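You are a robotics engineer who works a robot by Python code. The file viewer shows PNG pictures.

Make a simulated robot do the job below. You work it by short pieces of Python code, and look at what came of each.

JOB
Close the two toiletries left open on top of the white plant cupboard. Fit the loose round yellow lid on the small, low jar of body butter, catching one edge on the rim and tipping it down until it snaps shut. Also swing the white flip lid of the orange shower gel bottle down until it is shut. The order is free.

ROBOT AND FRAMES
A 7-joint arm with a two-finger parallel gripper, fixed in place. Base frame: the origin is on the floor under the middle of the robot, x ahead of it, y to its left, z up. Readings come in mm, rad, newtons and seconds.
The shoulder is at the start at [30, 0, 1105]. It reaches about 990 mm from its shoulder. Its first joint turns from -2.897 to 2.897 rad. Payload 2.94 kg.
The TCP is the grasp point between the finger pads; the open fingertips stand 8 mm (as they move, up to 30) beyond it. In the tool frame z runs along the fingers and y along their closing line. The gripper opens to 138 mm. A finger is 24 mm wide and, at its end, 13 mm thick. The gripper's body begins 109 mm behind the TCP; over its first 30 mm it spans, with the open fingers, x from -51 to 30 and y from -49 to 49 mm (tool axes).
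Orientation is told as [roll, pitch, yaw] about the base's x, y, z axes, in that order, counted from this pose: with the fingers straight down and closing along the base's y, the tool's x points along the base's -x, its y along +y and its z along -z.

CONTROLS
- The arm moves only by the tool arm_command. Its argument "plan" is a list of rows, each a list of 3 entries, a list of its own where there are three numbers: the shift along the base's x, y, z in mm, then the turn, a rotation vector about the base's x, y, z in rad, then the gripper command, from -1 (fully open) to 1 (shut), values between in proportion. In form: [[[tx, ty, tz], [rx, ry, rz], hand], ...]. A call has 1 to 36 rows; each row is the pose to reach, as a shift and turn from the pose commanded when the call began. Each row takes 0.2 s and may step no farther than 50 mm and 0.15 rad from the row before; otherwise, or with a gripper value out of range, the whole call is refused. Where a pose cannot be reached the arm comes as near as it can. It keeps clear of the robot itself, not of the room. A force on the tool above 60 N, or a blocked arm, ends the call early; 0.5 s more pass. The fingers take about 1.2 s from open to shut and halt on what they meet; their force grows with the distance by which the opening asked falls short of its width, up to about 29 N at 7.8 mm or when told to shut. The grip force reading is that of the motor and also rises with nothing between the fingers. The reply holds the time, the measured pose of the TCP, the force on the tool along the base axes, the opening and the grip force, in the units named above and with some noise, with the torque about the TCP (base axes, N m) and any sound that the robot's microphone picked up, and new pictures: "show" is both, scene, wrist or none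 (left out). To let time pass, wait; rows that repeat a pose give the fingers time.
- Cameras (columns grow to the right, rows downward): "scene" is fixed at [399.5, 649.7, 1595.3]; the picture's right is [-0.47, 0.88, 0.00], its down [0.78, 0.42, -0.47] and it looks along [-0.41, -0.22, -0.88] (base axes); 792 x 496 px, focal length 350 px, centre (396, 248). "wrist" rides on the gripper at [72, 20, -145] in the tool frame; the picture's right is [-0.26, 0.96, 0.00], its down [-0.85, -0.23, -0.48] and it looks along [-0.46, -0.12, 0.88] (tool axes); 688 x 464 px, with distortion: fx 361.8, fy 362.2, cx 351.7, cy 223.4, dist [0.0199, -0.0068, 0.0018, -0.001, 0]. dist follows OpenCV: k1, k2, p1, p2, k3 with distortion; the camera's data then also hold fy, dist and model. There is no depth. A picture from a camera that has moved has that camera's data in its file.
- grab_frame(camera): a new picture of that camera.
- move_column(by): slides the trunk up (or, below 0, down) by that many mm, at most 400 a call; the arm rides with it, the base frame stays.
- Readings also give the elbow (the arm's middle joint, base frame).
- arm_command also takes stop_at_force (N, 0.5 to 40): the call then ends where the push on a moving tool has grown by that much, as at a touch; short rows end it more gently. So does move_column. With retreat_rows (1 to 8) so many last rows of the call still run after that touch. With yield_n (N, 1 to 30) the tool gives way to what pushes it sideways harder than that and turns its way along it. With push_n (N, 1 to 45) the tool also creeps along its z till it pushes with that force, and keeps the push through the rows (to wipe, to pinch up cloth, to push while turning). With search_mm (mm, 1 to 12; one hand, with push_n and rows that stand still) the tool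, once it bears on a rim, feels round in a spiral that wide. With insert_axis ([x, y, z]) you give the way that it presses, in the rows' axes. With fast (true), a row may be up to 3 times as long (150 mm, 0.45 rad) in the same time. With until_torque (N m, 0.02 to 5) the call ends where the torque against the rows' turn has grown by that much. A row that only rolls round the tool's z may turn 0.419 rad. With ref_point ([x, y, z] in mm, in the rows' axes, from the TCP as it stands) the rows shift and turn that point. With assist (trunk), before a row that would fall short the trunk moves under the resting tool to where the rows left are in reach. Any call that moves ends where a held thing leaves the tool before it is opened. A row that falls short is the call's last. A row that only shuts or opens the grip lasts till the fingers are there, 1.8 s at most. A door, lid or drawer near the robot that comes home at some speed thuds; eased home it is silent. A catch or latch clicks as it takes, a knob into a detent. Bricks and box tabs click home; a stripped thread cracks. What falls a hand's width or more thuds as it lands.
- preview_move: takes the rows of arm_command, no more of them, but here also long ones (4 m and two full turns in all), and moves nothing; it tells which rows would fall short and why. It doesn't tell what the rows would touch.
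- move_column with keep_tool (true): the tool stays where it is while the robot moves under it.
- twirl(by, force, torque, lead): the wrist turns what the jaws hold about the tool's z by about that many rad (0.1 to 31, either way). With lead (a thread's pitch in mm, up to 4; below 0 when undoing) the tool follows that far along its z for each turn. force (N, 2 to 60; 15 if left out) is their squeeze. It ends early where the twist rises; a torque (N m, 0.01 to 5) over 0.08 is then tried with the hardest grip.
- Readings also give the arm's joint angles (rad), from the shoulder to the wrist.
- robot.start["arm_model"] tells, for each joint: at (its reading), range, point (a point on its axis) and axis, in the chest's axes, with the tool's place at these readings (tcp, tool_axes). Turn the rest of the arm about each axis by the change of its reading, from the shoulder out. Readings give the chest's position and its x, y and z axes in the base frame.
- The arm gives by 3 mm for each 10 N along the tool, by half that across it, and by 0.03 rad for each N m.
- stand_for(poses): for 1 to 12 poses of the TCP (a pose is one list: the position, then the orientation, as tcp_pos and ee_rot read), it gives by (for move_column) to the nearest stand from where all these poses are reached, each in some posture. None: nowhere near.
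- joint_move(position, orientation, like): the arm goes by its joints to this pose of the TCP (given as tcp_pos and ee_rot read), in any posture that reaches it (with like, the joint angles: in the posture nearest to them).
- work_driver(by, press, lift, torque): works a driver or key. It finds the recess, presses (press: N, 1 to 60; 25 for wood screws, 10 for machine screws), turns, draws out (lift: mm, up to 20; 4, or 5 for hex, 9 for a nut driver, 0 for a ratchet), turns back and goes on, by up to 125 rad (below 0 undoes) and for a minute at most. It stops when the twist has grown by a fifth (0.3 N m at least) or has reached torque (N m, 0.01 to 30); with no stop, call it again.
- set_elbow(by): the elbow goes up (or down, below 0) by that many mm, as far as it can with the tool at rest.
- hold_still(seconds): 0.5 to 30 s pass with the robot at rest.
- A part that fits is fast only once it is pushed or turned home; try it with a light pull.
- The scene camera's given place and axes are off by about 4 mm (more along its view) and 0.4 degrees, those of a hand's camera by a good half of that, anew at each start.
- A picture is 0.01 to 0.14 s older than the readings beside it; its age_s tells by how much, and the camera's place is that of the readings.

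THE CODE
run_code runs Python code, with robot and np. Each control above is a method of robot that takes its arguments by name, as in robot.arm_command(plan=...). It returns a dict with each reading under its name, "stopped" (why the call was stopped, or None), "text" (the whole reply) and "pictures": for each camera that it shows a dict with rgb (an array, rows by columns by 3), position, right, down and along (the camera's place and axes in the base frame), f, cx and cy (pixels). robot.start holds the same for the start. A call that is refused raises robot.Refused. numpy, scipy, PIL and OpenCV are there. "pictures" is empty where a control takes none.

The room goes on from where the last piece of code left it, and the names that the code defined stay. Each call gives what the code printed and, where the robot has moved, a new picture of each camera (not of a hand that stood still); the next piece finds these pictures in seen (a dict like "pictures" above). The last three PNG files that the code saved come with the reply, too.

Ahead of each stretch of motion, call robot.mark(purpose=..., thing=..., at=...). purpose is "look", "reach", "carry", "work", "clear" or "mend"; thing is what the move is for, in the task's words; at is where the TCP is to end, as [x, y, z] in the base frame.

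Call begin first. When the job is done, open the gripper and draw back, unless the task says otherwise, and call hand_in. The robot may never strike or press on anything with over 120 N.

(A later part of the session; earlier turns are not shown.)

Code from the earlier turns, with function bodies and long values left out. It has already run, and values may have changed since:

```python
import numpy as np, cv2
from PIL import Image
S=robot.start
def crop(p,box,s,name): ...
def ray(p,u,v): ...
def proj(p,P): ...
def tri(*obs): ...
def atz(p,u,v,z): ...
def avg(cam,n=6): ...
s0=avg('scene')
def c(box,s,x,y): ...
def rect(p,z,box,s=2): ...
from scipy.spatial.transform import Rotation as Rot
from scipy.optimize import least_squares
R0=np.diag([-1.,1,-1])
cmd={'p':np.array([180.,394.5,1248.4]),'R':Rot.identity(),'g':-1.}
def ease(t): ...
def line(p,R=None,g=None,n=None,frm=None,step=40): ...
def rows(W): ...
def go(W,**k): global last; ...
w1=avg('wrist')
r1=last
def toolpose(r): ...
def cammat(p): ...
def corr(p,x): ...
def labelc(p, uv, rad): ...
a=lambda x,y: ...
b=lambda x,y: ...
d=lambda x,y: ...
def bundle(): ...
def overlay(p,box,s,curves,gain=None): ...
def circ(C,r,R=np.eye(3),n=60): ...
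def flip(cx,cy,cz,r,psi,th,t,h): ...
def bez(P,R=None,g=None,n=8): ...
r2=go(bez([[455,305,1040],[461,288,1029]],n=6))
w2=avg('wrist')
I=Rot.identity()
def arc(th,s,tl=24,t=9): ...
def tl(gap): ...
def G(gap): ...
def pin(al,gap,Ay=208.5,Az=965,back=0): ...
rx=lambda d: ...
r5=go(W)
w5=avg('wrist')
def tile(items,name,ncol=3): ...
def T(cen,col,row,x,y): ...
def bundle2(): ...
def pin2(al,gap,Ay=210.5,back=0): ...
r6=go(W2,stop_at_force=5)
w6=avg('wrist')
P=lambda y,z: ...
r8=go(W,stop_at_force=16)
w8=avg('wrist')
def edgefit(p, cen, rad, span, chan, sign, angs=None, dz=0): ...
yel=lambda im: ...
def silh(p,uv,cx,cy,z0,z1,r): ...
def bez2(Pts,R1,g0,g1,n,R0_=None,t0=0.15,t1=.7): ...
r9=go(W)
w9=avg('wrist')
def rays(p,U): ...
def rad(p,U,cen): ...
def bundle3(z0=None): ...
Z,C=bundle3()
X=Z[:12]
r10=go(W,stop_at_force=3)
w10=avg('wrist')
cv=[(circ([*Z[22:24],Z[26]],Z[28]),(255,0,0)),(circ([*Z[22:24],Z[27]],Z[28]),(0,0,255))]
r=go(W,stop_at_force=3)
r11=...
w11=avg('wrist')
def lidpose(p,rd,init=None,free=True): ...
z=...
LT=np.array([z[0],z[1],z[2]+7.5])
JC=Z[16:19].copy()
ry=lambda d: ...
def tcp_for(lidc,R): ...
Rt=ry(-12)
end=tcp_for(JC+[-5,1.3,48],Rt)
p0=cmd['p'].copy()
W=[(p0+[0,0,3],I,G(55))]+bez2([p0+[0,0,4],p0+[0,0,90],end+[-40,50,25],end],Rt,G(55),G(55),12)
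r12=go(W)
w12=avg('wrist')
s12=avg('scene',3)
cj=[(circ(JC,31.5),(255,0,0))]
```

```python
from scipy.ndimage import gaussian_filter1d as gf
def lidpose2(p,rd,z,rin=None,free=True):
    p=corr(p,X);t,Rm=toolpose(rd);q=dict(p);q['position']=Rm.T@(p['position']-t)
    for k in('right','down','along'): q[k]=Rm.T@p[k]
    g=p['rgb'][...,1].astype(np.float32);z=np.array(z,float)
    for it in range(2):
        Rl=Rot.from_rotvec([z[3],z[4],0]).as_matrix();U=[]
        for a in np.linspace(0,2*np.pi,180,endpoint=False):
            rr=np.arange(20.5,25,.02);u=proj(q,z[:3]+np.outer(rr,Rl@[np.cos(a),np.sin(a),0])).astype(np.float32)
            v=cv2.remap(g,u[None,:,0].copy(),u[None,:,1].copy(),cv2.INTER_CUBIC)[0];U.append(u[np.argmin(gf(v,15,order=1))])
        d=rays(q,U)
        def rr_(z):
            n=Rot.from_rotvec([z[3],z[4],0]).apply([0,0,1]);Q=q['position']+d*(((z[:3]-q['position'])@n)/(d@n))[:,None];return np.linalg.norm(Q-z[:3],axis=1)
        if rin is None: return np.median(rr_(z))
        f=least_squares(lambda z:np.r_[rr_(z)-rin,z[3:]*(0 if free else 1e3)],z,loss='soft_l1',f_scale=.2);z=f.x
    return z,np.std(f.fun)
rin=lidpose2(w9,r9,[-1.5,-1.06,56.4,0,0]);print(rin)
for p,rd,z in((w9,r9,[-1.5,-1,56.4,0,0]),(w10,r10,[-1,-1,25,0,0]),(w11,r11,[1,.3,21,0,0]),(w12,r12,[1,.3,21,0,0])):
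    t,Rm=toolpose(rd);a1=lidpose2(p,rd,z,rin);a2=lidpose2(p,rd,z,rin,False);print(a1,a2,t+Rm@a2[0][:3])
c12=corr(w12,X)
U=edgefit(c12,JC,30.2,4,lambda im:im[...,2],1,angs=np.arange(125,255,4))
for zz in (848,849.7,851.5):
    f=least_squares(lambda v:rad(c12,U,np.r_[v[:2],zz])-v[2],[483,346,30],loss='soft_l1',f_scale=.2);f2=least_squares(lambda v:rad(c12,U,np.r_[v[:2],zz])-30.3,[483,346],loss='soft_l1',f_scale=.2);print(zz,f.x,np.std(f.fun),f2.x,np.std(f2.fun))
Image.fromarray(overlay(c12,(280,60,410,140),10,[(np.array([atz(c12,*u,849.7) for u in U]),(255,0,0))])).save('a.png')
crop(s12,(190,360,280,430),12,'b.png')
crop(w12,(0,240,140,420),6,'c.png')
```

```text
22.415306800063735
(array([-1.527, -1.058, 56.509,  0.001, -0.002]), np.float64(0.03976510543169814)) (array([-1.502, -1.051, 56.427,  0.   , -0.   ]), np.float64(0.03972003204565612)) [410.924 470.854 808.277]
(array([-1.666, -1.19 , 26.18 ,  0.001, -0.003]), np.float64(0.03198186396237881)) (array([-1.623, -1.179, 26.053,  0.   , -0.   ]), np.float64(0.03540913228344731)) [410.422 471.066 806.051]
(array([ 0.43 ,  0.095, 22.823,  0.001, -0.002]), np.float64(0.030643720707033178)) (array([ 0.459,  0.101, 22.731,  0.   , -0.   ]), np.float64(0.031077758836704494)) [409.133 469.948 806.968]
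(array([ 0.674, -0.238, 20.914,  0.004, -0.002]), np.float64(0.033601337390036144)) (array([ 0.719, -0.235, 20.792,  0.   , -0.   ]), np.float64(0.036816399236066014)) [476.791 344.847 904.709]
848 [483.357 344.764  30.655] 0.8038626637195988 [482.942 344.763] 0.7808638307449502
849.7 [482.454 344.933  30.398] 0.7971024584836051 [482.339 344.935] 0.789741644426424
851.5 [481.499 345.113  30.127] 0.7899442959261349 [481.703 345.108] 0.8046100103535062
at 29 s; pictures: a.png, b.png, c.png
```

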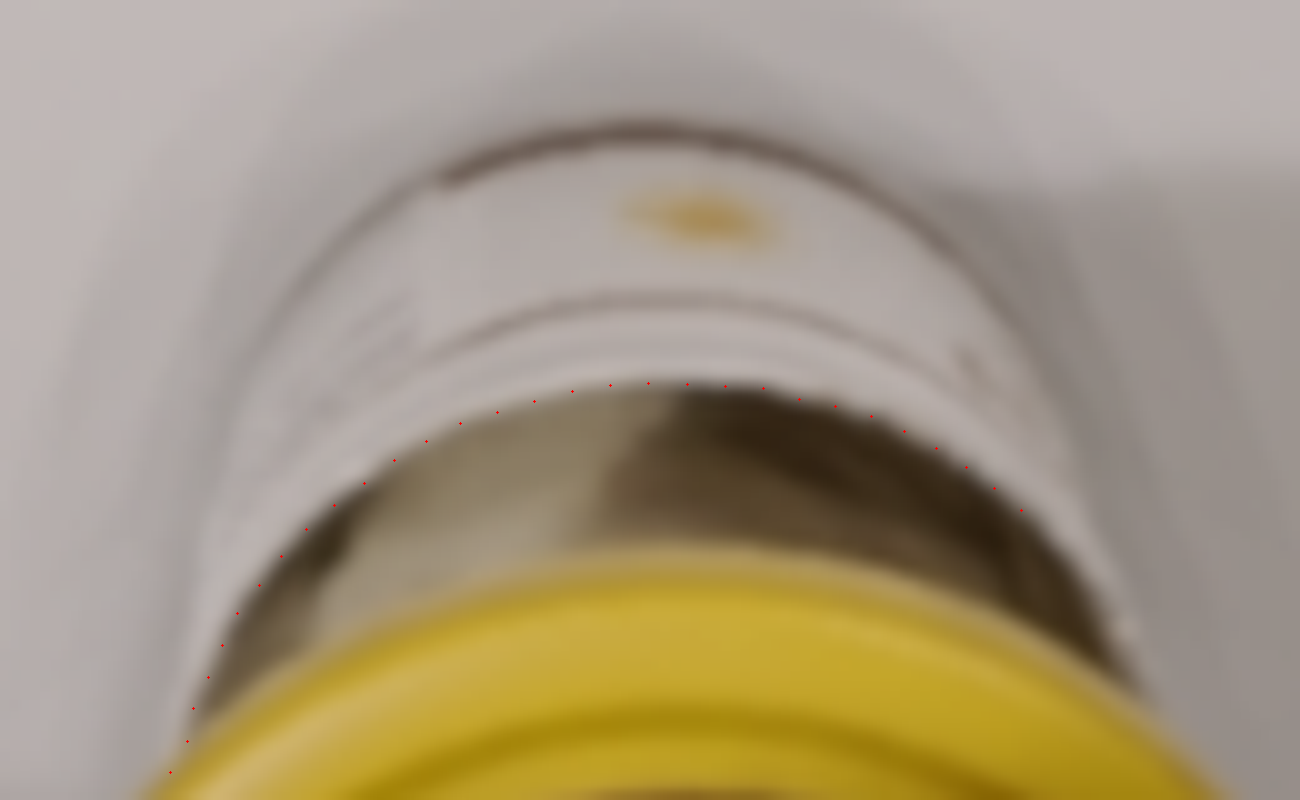

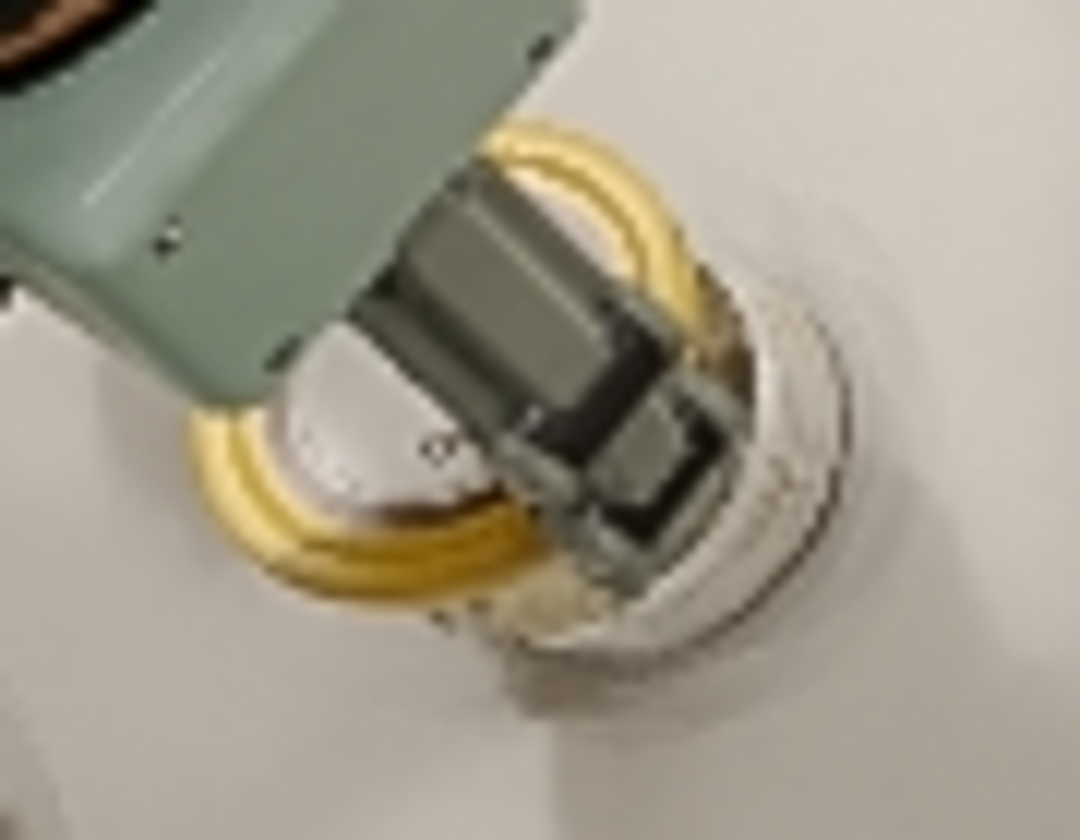

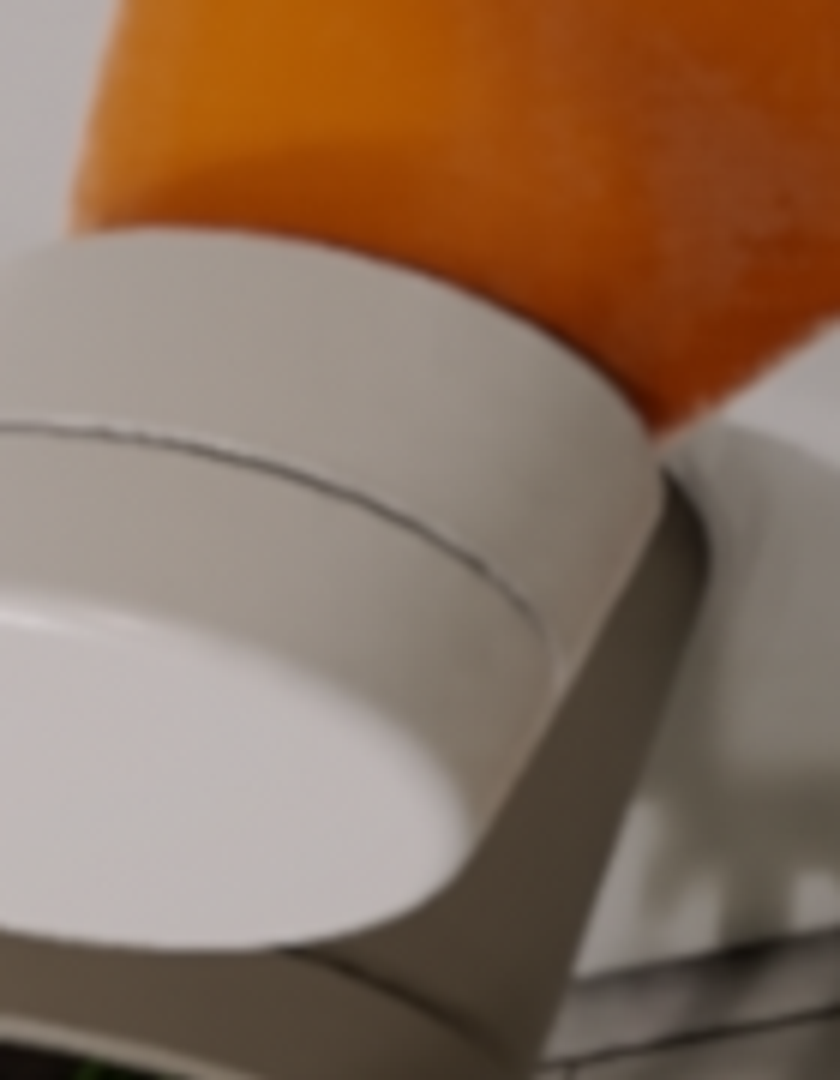

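```python
LT=np.array([.7,-.2,28.5]);JC=np.array([482.6,345.0,849.7])
bias=cmd['p']-np.array(r12['tcp_pos']);print(bias)
Rt=Rot.from_rotvec([0.003,0,0])*ry(-12)
W=[(tcp_for(JC+[dx,0,dz],ry(-12))+bias*[1,1,0],Rt,G(55)) for dx,dz in [(-4.6,43),(-4.4,38),(-4.2,33),(-4,28),(-4,23),(-4,18),(-4,13.5),(-3.8,10),(-3.6,7.5),(-3.4,5.5),(-3.2,4),(-3,2.5),(-2.8,1),(-2.6,-.5),(-2.5,-2)]]
robot.mark(purpose='work',thing='round yellow lid: catch its low edge on the rim of the jar',at=list(tcp_for(JC+[-2.5,0,1],ry(-12))))
r13=go(W,stop_at_force=2.5)
w13=avg('wrist');s13=avg('scene',3)
t,Rm=toolpose(r13);print('lid centre',t+Rm@LT,lidpose2(w13,r13,[.7,-.2,21,0,0],rin))
cj=[(circ([*JC[:2],802],31.5),(255,0,0))]
Image.fromarray(overlay(corr(w13,X),(240,40,460,270),5,cj)).save('a.png')
crop(s13,(190,360,280,430),12,'b.png')
```

```text
[0.225 1.64  1.041]
time_s: 32.9
tcp_pos: [474.8, 345.8, 877.8]
ee_rot: [0.006, -0.211, -0.003]
ft_force: [-0.2, -0.1, 0.7]
wrist_torque: [0.01, 0.05, 0.0]
finger_gap: 71.9
finger_force: 28.5
joint angles: [-0.721, 0.661, 0.005, 1.7, -0.236, 0.632, 0.906]
elbow: [216.5, 165.0, 1366.0]
joints allow a turn about the tool's z of: [2.967, -4.538]
trunk travel left (down, up): [-325.0, 129.0]
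chest position: [0.5, -0.7, 1104.0]
chest axes: [[1.0, 0.0, 0.0], [0.0, 1.0, 0.0], [0.0, 0.0, 1.0]]
stopped in row 15: the force on the tool changed by as much as was asked; the commanded pose now lies on the row's line, as far along as the tool got
lid centre [480.085 345.755 849.785] (array([ 0.604, -0.196, 23.484,  0.003, -0.002]), np.float64(0.03166820792967808))
at 33 s; pictures: scene, wrist, a.png, b.png
```

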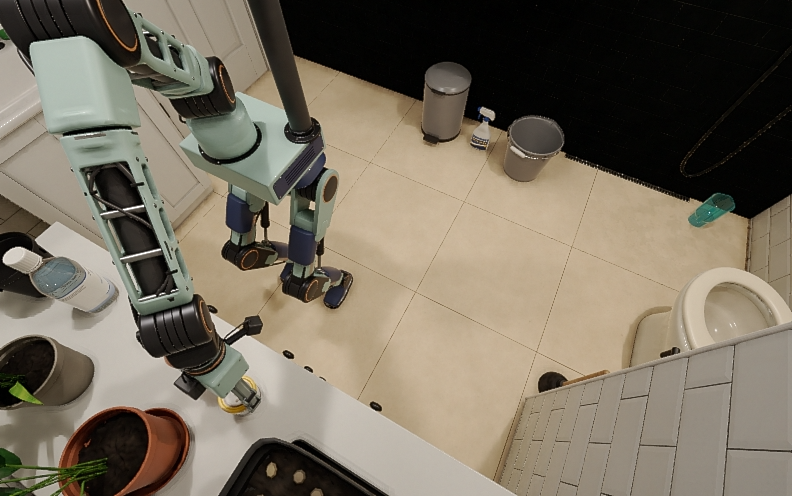

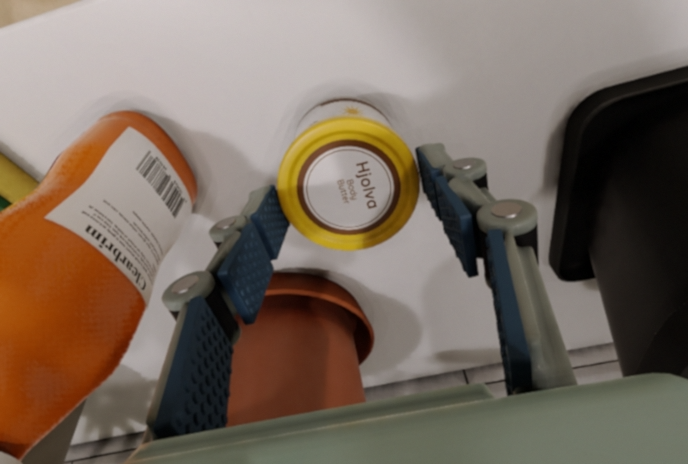

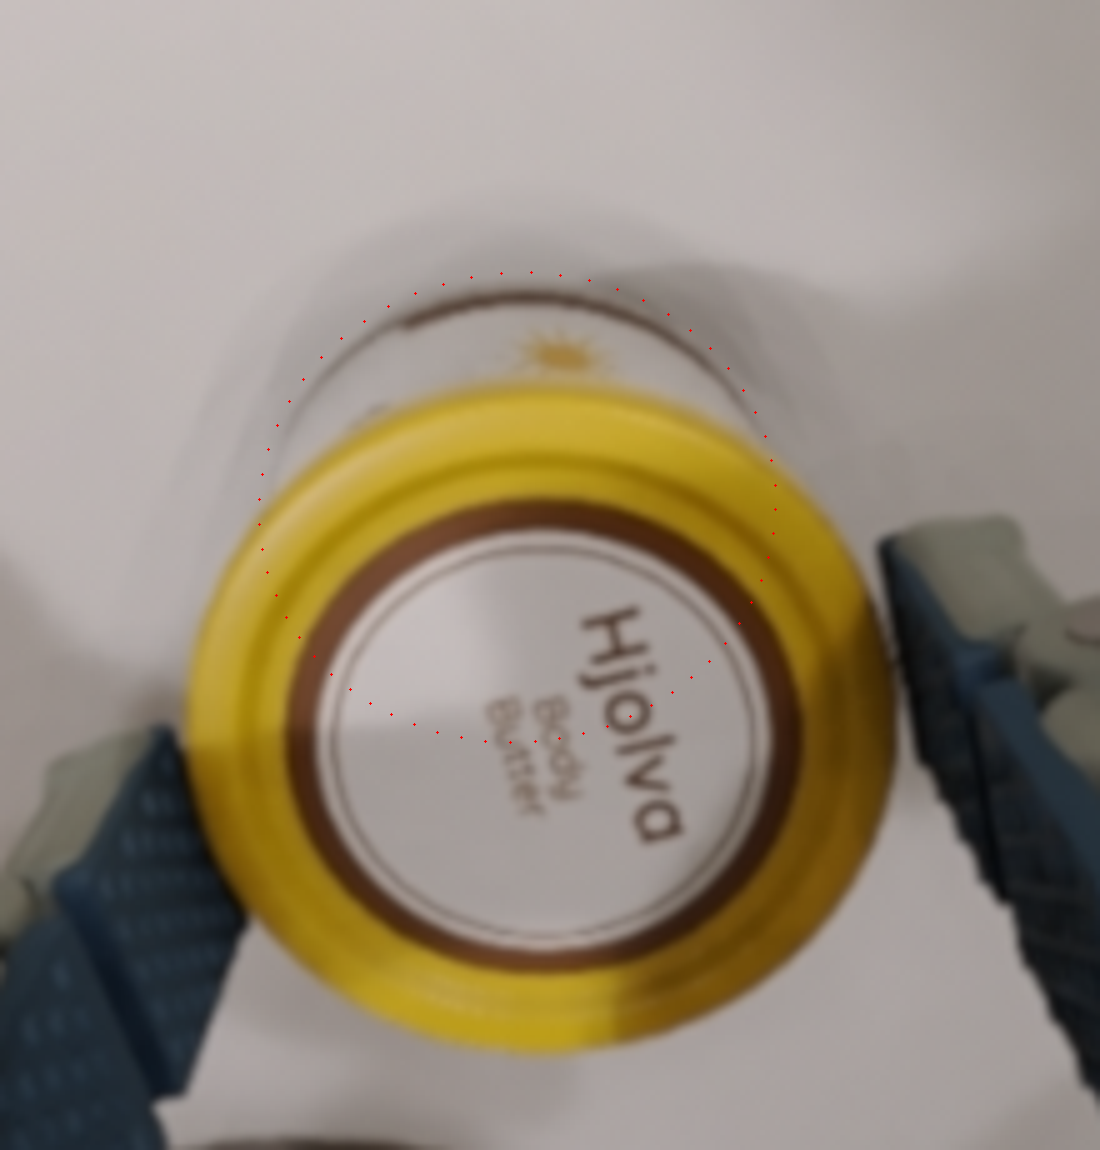

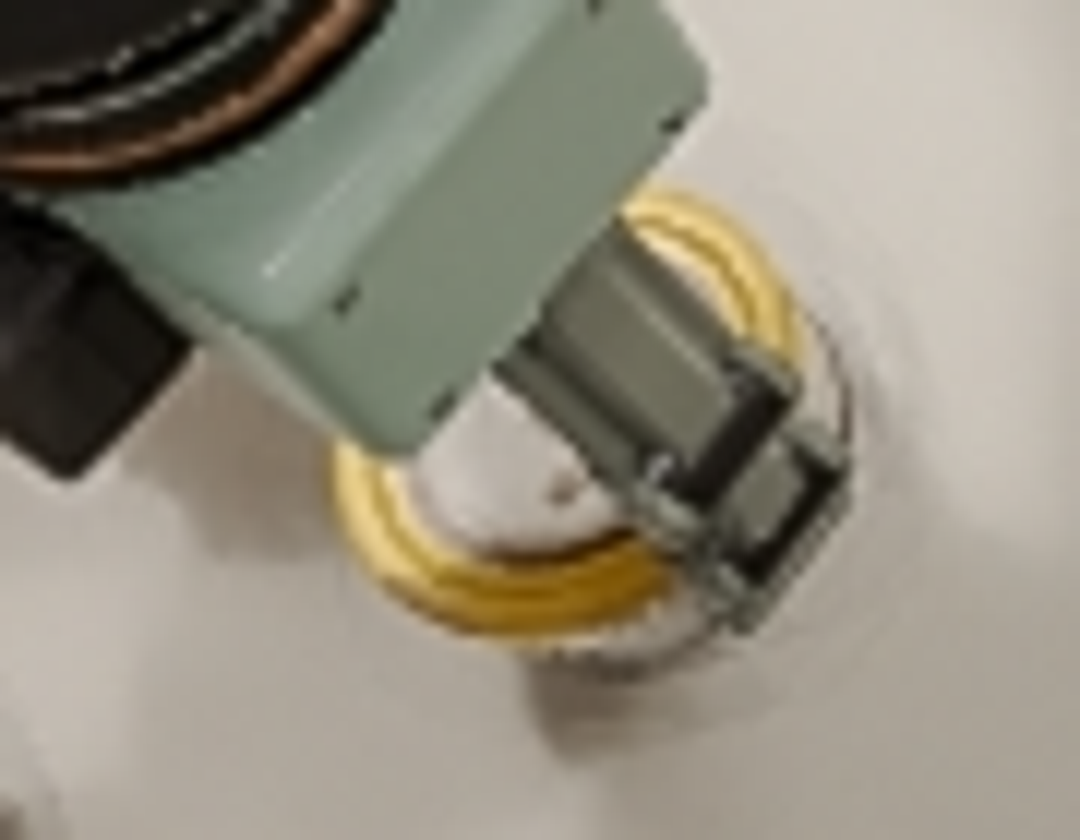

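```python
for k,(p,rd) in dict(w0=(S['pictures']['wrist'],S),w1=(w1,r1),w2=(w2,r2),w5=(w5,r5),w6=(w6,r6),w8=(w8,r8),w9=(w9,r9),w10=(w10,r10),w11=(w11,r11),w12=(w12,r12),w13=(w13,r13)).items():
    t,Rm=toolpose(rd);print(k,Rm.T@(p['position']-t),Rm.T@p['along'],Rm.T@p['right'])
def lidworld(p,rd):
    z,e=lidpose2(p,rd,[.7,-.2,22,0,0],rin);t,Rm=toolpose(rd);return t+Rm@z[:3],Rm@Rot.from_rotvec([z[3],z[4],0]).apply([0,0,-1])
print(lidworld(w13,r13))
c13=corr(w13,X)
for cc in (c12,c13):
    U=edgefit(cc,[*JC[:2],803],29,3.5,lambda im:im[...,2],0,angs=np.arange(140,215,2))
    f=least_squares(lambda v:rad(cc,U,np.r_[v[:2],803])-29,[483,346],loss='soft_l1',f_scale=.2);print(f.x,np.std(f.fun))
print('sun',tri((c12,*c((280,60),10,703,220)),(c13,*c((240,40),5,561,355))),tri((c12,*c((280,60),10,703,220)),(corr(w11,X),169,327)))
```

```text
w0 [  71.474   19.228 -144.972] [-0.457 -0.123  0.881] [-0.261  0.965 -0.   ]
w1 [  72.162   19.968 -145.718] [-0.459 -0.126  0.88 ] [-0.263  0.965  0.001]
w2 [  70.258   21.065 -144.072] [-0.459 -0.124  0.88 ] [-0.262  0.965 -0.001]
w5 [  71.215   20.255 -144.016] [-0.458 -0.125  0.88 ] [-0.261  0.965  0.002]
w6 [  71.365   21.717 -145.814] [-0.458 -0.127  0.88 ] [-0.263  0.965  0.003]
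w8 [  70.169   19.787 -146.021] [-0.456 -0.125  0.881] [-0.263  0.965  0.   ]
w9 [  70.596   20.208 -146.243] [-0.458 -0.126  0.88 ] [-0.263  0.965  0.002]
w10 [  69.805   19.405 -143.042] [-0.459 -0.124  0.88 ] [-0.261  0.965 -0.   ]
w11 [  70.904   20.002 -144.045] [-0.457 -0.124  0.881] [-0.261  0.965  0.   ]
w12 [  71.511   19.826 -145.829] [-0.459 -0.125  0.88 ] [-0.263  0.965 -0.   ]
w13 [  71.616   19.56  -143.264] [-0.46  -0.123  0.879] [-0.262  0.965 -0.001]
(array([479.128, 345.73 , 854.709]), array([-0.211, -0.002,  0.977]))
[482.168 344.279] 0.24826789928568174
[482.187 344.314] 0.2872328077413931
sun (array([456.2, 356. , 817.4]), [0.2, 0.2]) (array([454. , 356.1, 823.5]), [0.0, 0.0])
at 33 s; pictures: none, as the robot has not moved
```

```python
g=G(55)
plan=[[[1.3,-.5,.2],[0,0,0],g],[[2.5,-.8,.3],[0,0,0],g]]
for i in range(1,8): plan.append([[2.5,-.8,.3-1.0*i/7],[0,.211*i/7,0],g])
for dz in (-2,-3.3,-4.6,-5.8,-7,-8.2,-9.4,-10.5): plan.append([[2.5,-.8,dz],[0,.211,0],g])
robot.mark(purpose='work',thing='round yellow lid: tip it down on the jar until it snaps',at=[483,345,871])
r14=robot.arm_command(plan=plan,ref_point=[-24.7,-.9,-26.6],stop_at_force=24);print(r14['text'])
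w14=avg('wrist');s14=avg('scene',3)
print(lidpose2(w14,r14,[.7,-.2,21,0,0],rin),lidworld(w14,r14))
Image.fromarray(overlay(corr(w14,X),(240,40,460,270),5,cj)).save('a.png')
crop(s14,(190,360,280,430),12,'b.png')
```

```text
time_s: 37.1
tcp_pos: [482.7, 345.6, 874.3]
ee_rot: [0.005, -0.001, 0.0]
ft_force: [1.0, -0.7, 2.5]
wrist_torque: [-0.01, 0.1, -0.02]
finger_gap: 71.9
finger_force: 29.2
joint angles: [-0.567, 0.773, 0.122, 1.478, -0.103, 0.894, 0.721]
elbow: [258.7, 152.2, 1339.2]
joints allow a turn about the tool's z of: [2.967, -4.363]
trunk travel left (down, up): [-325.0, 129.0]
chest position: [0.4, -0.7, 1103.8]
chest axes: [[1.0, 0.0, 0.0001], [0.0, 1.0, 0.0], [-0.0001, 0.0, 1.0]]
stopped in row 17: the force on the tool changed by as much as was asked; the commanded pose now lies on the row's line, as far along as the tool got
(array([-0.015,  0.143, 21.995,  0.003, -0.1  ]), np.float64(0.031046394030684658)) (array([482.739, 345.851, 852.3  ]), array([-0.101, -0.002,  0.995]))
at 37 s; pictures: scene, wrist, a.png, b.png
```

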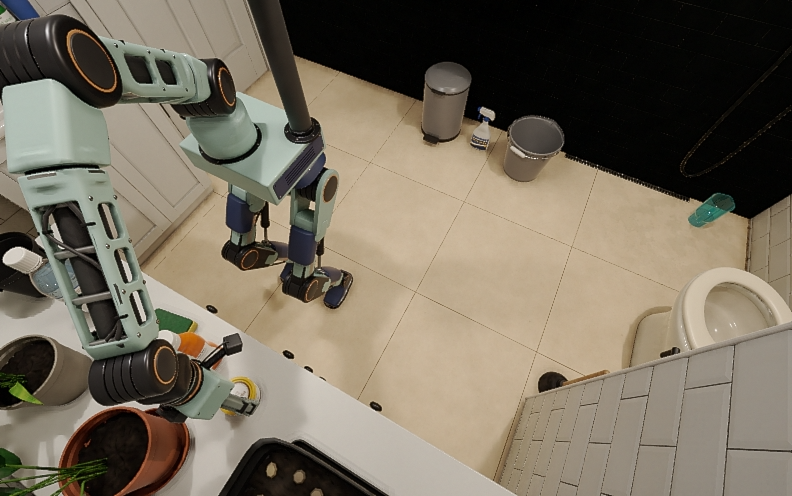

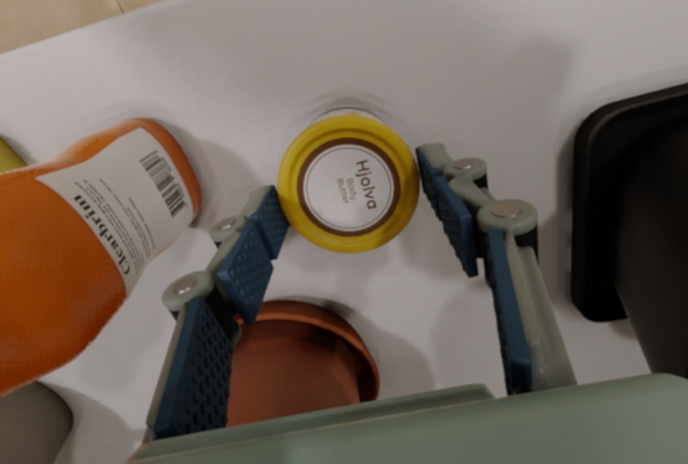

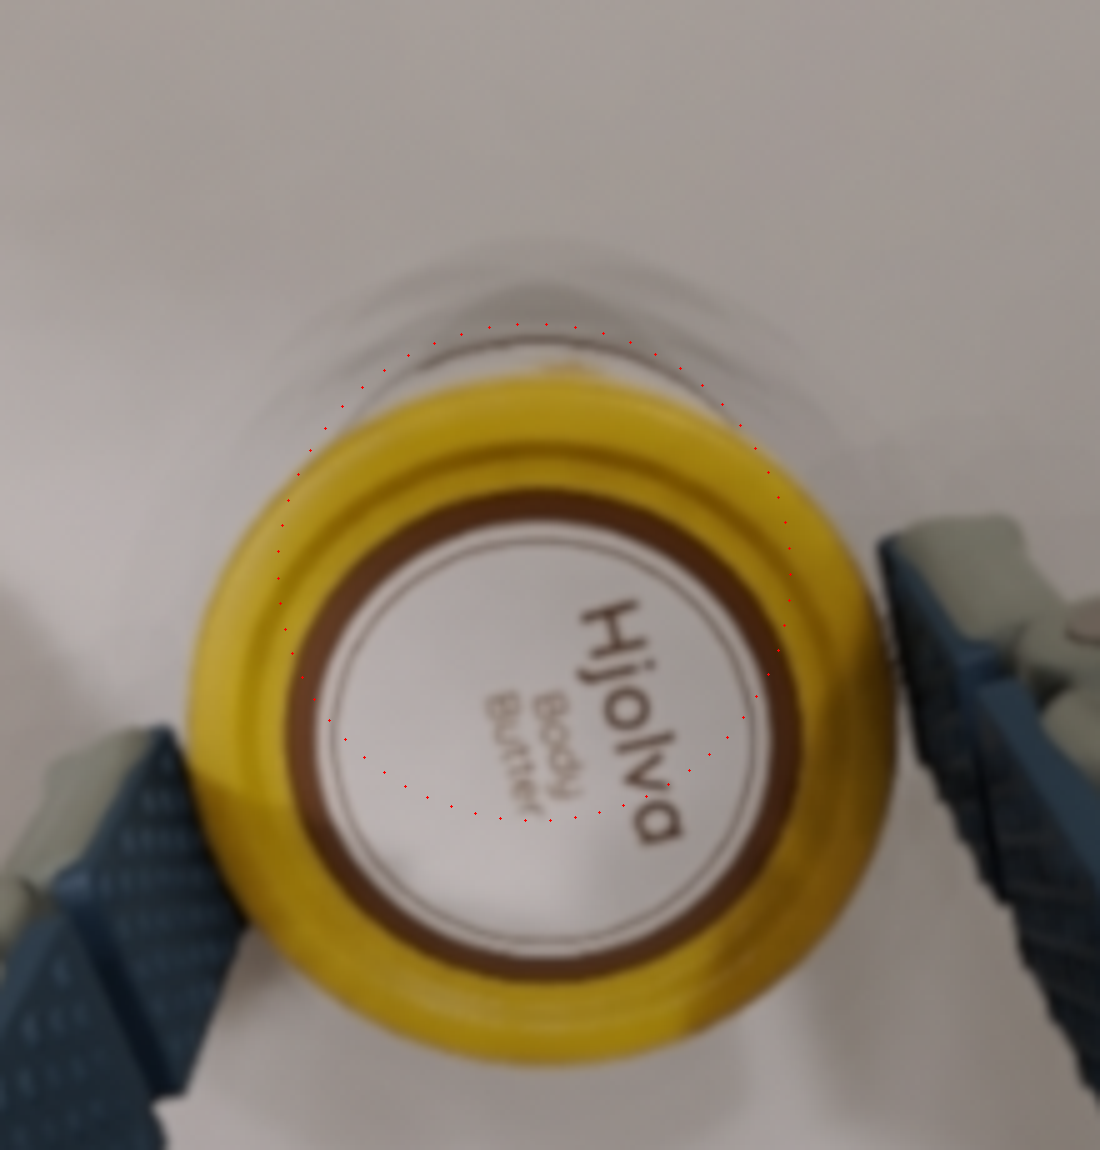

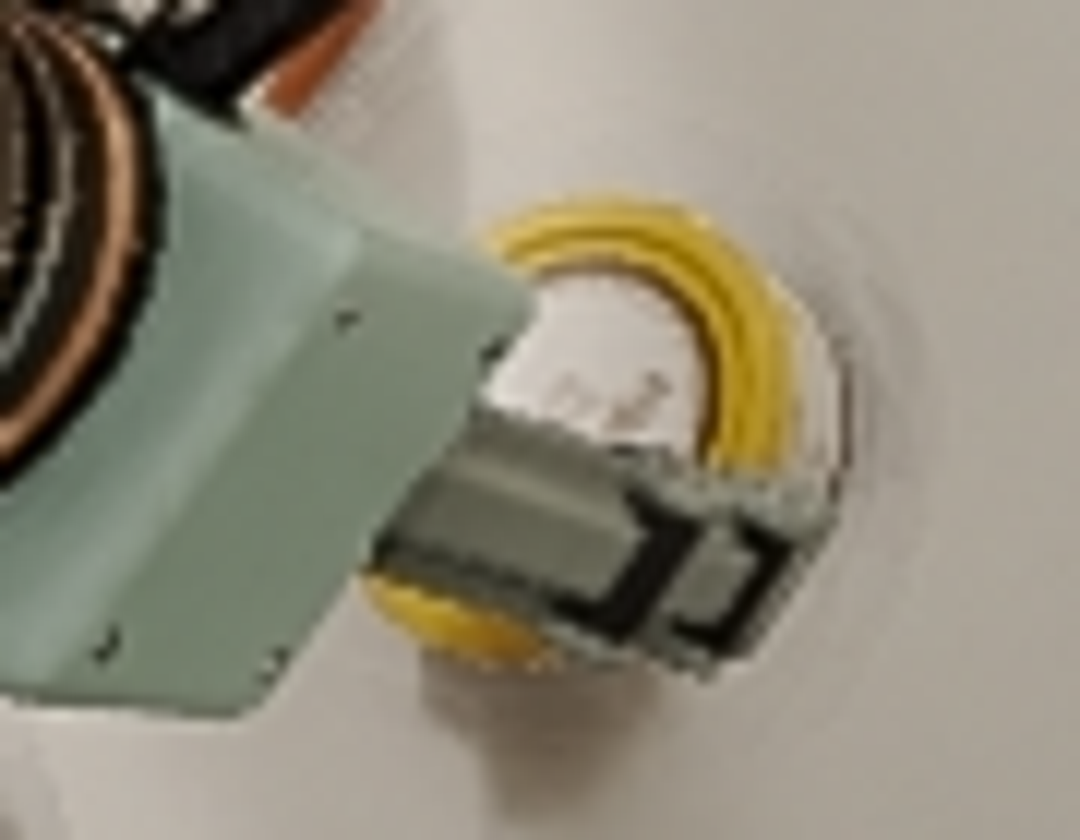

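```python
c14=corr(w14,X)
for cc,an in ((c12,np.arange(150,205,2)),(c13,np.arange(150,205,2)),(c14,np.arange(150,205,2))):
    U=edgefit(cc,[*JC[:2],803],29.5,2.5,lambda im:im[...,2],0,angs=an)
    f=least_squares(lambda v:rad(cc,U,np.r_[v[:2],803])-29,[483,346],loss='soft_l1',f_scale=.2);print(f.x,np.std(f.fun))
def pick(p,box,s,name):
    im=np.array(Image.fromarray(p['rgb']).crop(box).resize(((box[2]-box[0])*s,(box[3]-box[1])*s),Image.BICUBIC)).astype(float)
    lo,hi=np.percentile(im,[1,99.5]);Image.fromarray(np.clip((im-lo)/(hi-lo)*255,0,255).astype(np.uint8)).save(name)
cs=corr(s14,X)
Image.fromarray(np.vstack([np.hstack([np.array(Image.fromarray(p['rgb']).crop((215,370,270,425)).resize((605,605),Image.BICUBIC)) for p in q]) for q in ((s0,s12),(s13,s14))])).save('b.png')
sun=np.array([455.5,356,819.5])
print([proj(cc,sun) for cc in (c12,c13,c14)])
pick(w14,(290,90,410,140),10,'a.png')
print(robot.grab_frame(camera='wrist')['text'])
```

```text
[482.259 344.209] 0.201373372160778
[482.312 344.302] 0.24967298486443326
[482.012 346.76 ] 0.8861097680186865
[array([[349.999,  81.555]]), array([[351.269, 111.086]]), array([[352.553, 115.243]])]
taken
at 37 s; pictures: b.png, a.png
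```

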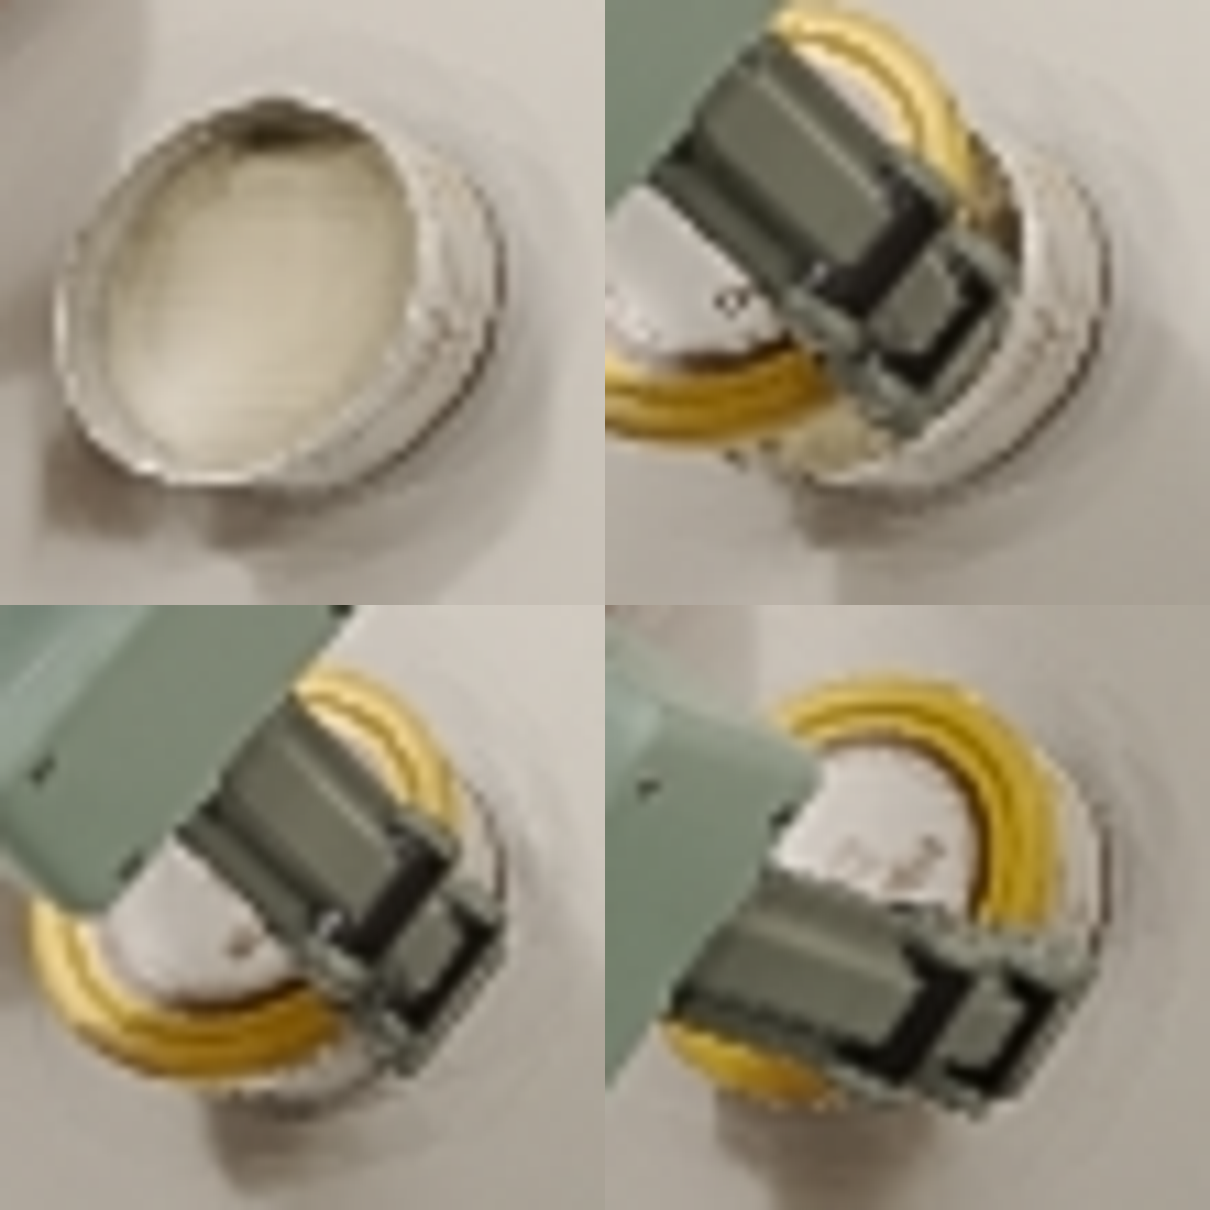

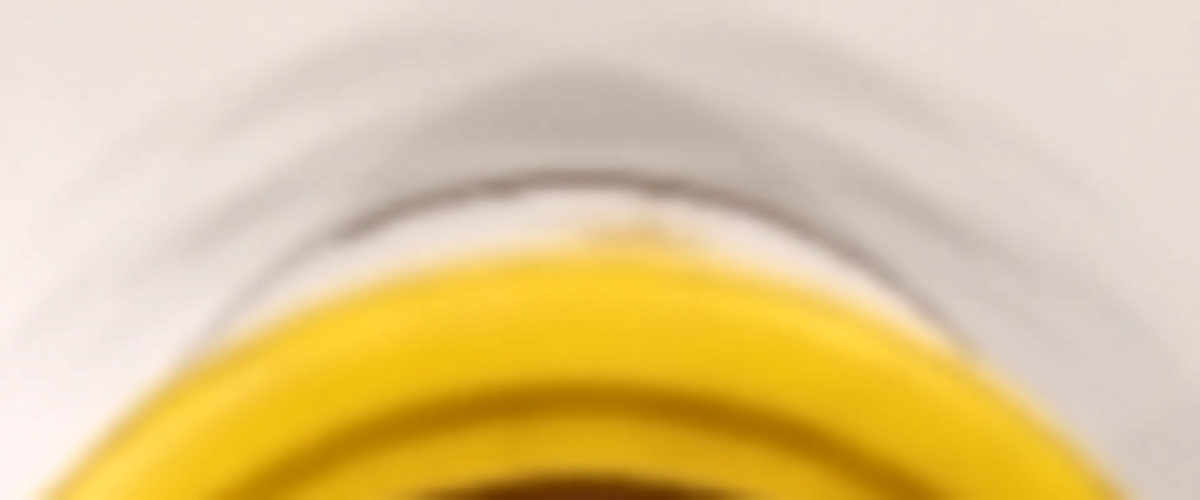

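```python
U12=edgefit(c12,[*JC[:2],803],29.5,2.5,lambda im:im[...,2],0,angs=np.arange(140,215,2))
U13=edgefit(c13,[*JC[:2],803],29.5,2.5,lambda im:im[...,2],0,angs=np.arange(140,215,2))
g=w14['rgb'][...,2].astype(np.float32);U14=[]
for u in range(324,380):
    y0=90+(178+((u-290)*10+5-580)**2/1000.)/10-.5
    yy=np.arange(y0-2,y0+2,.05).astype(np.float32);v=cv2.remap(g,np.full((1,len(yy)),u,np.float32),yy[None],cv2.INTER_CUBIC)[0];U14.append((u,yy[np.argmin(gf(v,4))]))
U14=np.array(U14)
for zz in(803,806,809,812):
  for rr in(29.5,30.5):
    print(zz,rr,[(lambda f:(f.x.round(2),round(np.std(f.fun),2)))(least_squares(lambda v:rad(cc,U,np.r_[v[:2],zz])-rr,[483,346],loss='soft_l1',f_scale=.1)) for cc,U in((c12,U12),(c13,U13),(c14,U14))])
# lid outline in the hand
z14,_=lidpose2(w14,r14,[.7,-.2,21,0,0],rin)
lw,ln=lidworld(w14,r14);print(lw,ln)
Ul=edgefit(cs,lw,24,4,lambda im:im[...,1],0,angs=np.arange(110,215,5))
Rl=Rot.from_rotvec([0,-.101,0]).as_matrix()
Image.fromarray(overlay(cs,(215,370,270,425),18,[(circ(lw,24,Rl),(0,0,255)),(circ(lw-7*ln,36,Rl),(0,255,0)),(circ(JC,32.2),(255,0,0))])).save('a.png')
Image.fromarray(overlay(corr(s0,X),(215,370,270,425),18,[(circ(JC,32.2),(255,0,0))])).save('b.png')
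```

```text
803 29.5 [(array([482.7 , 344.22]), np.float64(0.22)), (array([482.7 , 344.25]), np.float64(0.26)), (array([482.36, 346.19]), np.float64(0.14))]
803 30.5 [(array([483.78, 344.24]), np.float64(0.17)), (array([483.79, 344.26]), np.float64(0.21)), (array([483.32, 345.82]), np.float64(0.09))]
806 29.5 [(array([481.79, 344.48]), np.float64(0.2)), (array([481.59, 344.56]), np.float64(0.23)), (array([481.8 , 346.29]), np.float64(0.11))]
806 30.5 [(array([482.87, 344.5 ]), np.float64(0.15)), (array([482.68, 344.56]), np.float64(0.18)), (array([482.77, 345.92]), np.float64(0.07))]
809 29.5 [(array([480.88, 344.74]), np.float64(0.18)), (array([480.48, 344.86]), np.float64(0.2)), (array([481.25, 346.39]), np.float64(0.09))]
809 30.5 [(array([481.96, 344.75]), np.float64(0.14)), (array([481.57, 344.86]), np.float64(0.17)), (array([482.22, 346.02]), np.float64(0.06))]
812 29.5 [(array([479.97, 345.  ]), np.float64(0.16)), (array([479.37, 345.17]), np.float64(0.18)), (array([480.7 , 346.49]), np.float64(0.08))]
812 30.5 [(array([481.05, 344.99]), np.float64(0.13)), (array([480.46, 345.16]), np.float64(0.15)), (array([481.67, 346.12]), np.float64(0.05))]
[482.739 345.851 852.3  ] [-0.101 -0.002  0.995]
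at 37 s; pictures: a.png, b.png
```

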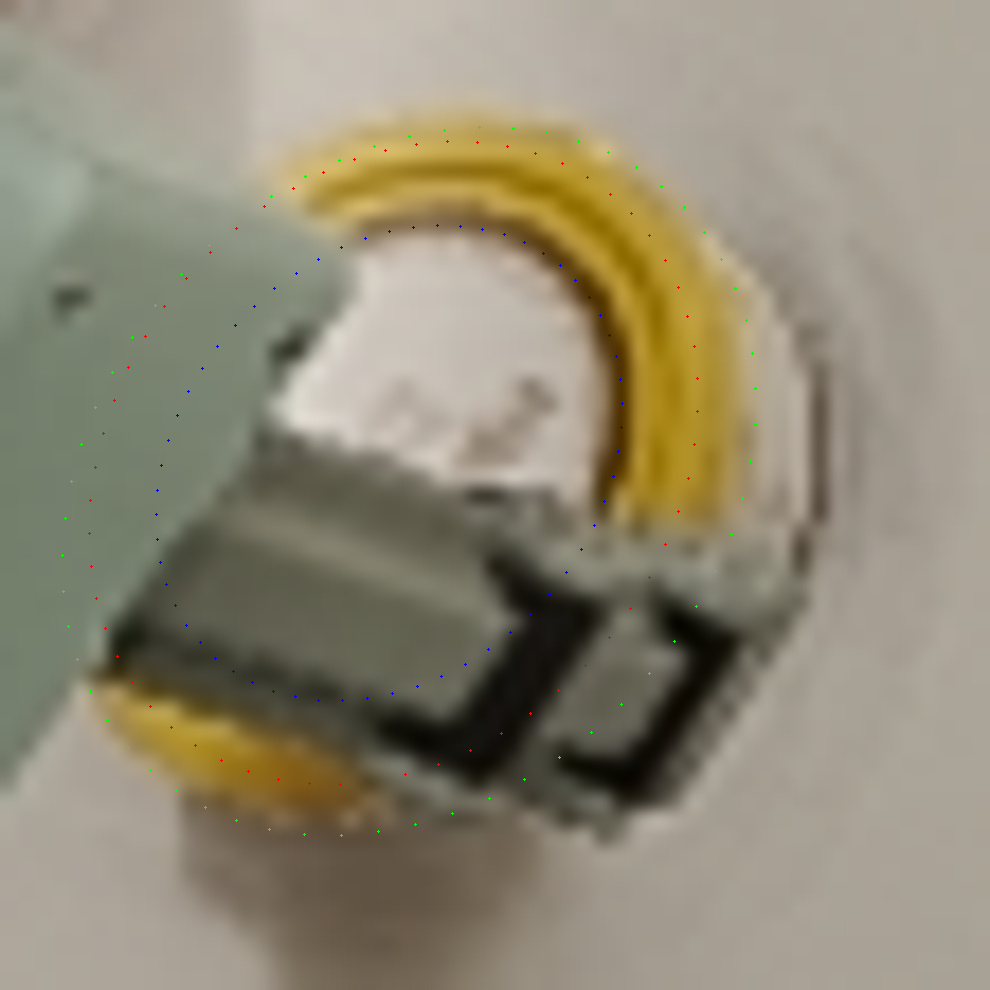

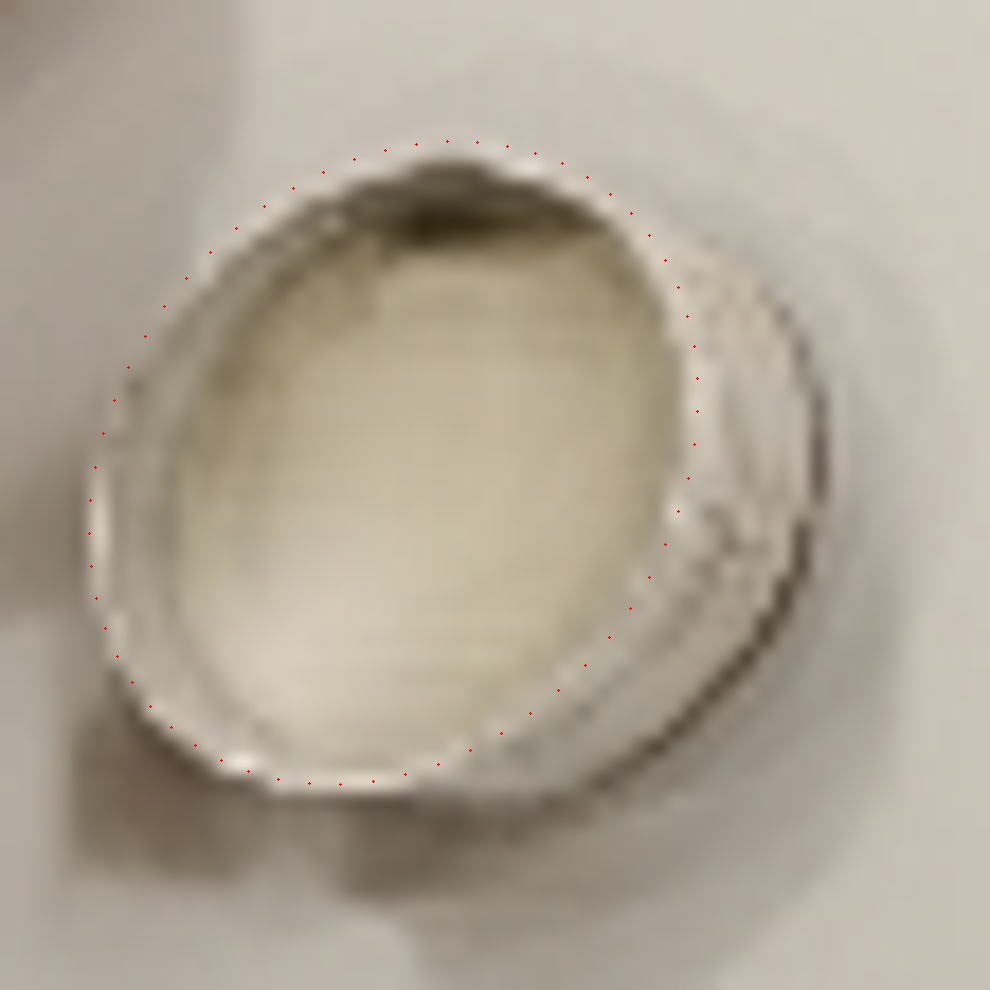

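```python
g=G(55)
plan=[[[1.2,-.2,.4],[0,.01,0],g],[[2.4,-.4,.4],[0,.02,0],g],[[2.4,-.4,0],[0,.03,0],g]]
for i,dz in enumerate((-1.5,-3,-4.5,-6,-7.5,-9,-10.5,-12,-13.2)): plan.append([[2.2,-.4,dz],[0,min(.06,.04+.01*i),0],g])
r15=robot.arm_command(plan=plan,ref_point=[0,0,-25],stop_at_force=33);print(r15['text'])
w15=avg('wrist');s15=avg('scene',3)
print(lidpose2(w15,r15,[.7,-.2,21,0,0],rin),lidworld(w15,r15))
Image.fromarray(overlay(corr(w15,X),(240,40,460,270),5,cj)).save('a.png')
crop(s15,(190,360,280,430),12,'b.png')
```

```text
time_s: 39.6
tcp_pos: [485.5, 344.5, 871.7]
ee_rot: [0.005, 0.058, -0.001]
ft_force: [-2.1, -1.4, 21.7]
wrist_torque: [-0.23, 0.13, 0.01]
finger_gap: 71.9
finger_force: 28.7
joint angles: [-0.541, 0.822, 0.14, 1.401, -0.079, 0.97, 0.686]
elbow: [273.5, 151.3, 1324.4]
joints allow a turn about the tool's z of: [2.967, -4.189]
trunk travel left (down, up): [-325.0, 129.0]
chest position: [-1.6, -0.7, 1106.1]
chest axes: [[1.0, 0.0, 0.002], [0.0, 1.0, 0.0015], [-0.002, -0.0015, 1.0]]
heard: snap
(array([ 0.55 ,  1.429, 21.775,  0.004, -0.066]), np.float64(0.032990767274995184)) (array([483.692, 346.038, 849.992]), array([-0.008, -0.   ,  1.   ]))
at 40 s; pictures: scene, wrist, a.png, b.png
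```

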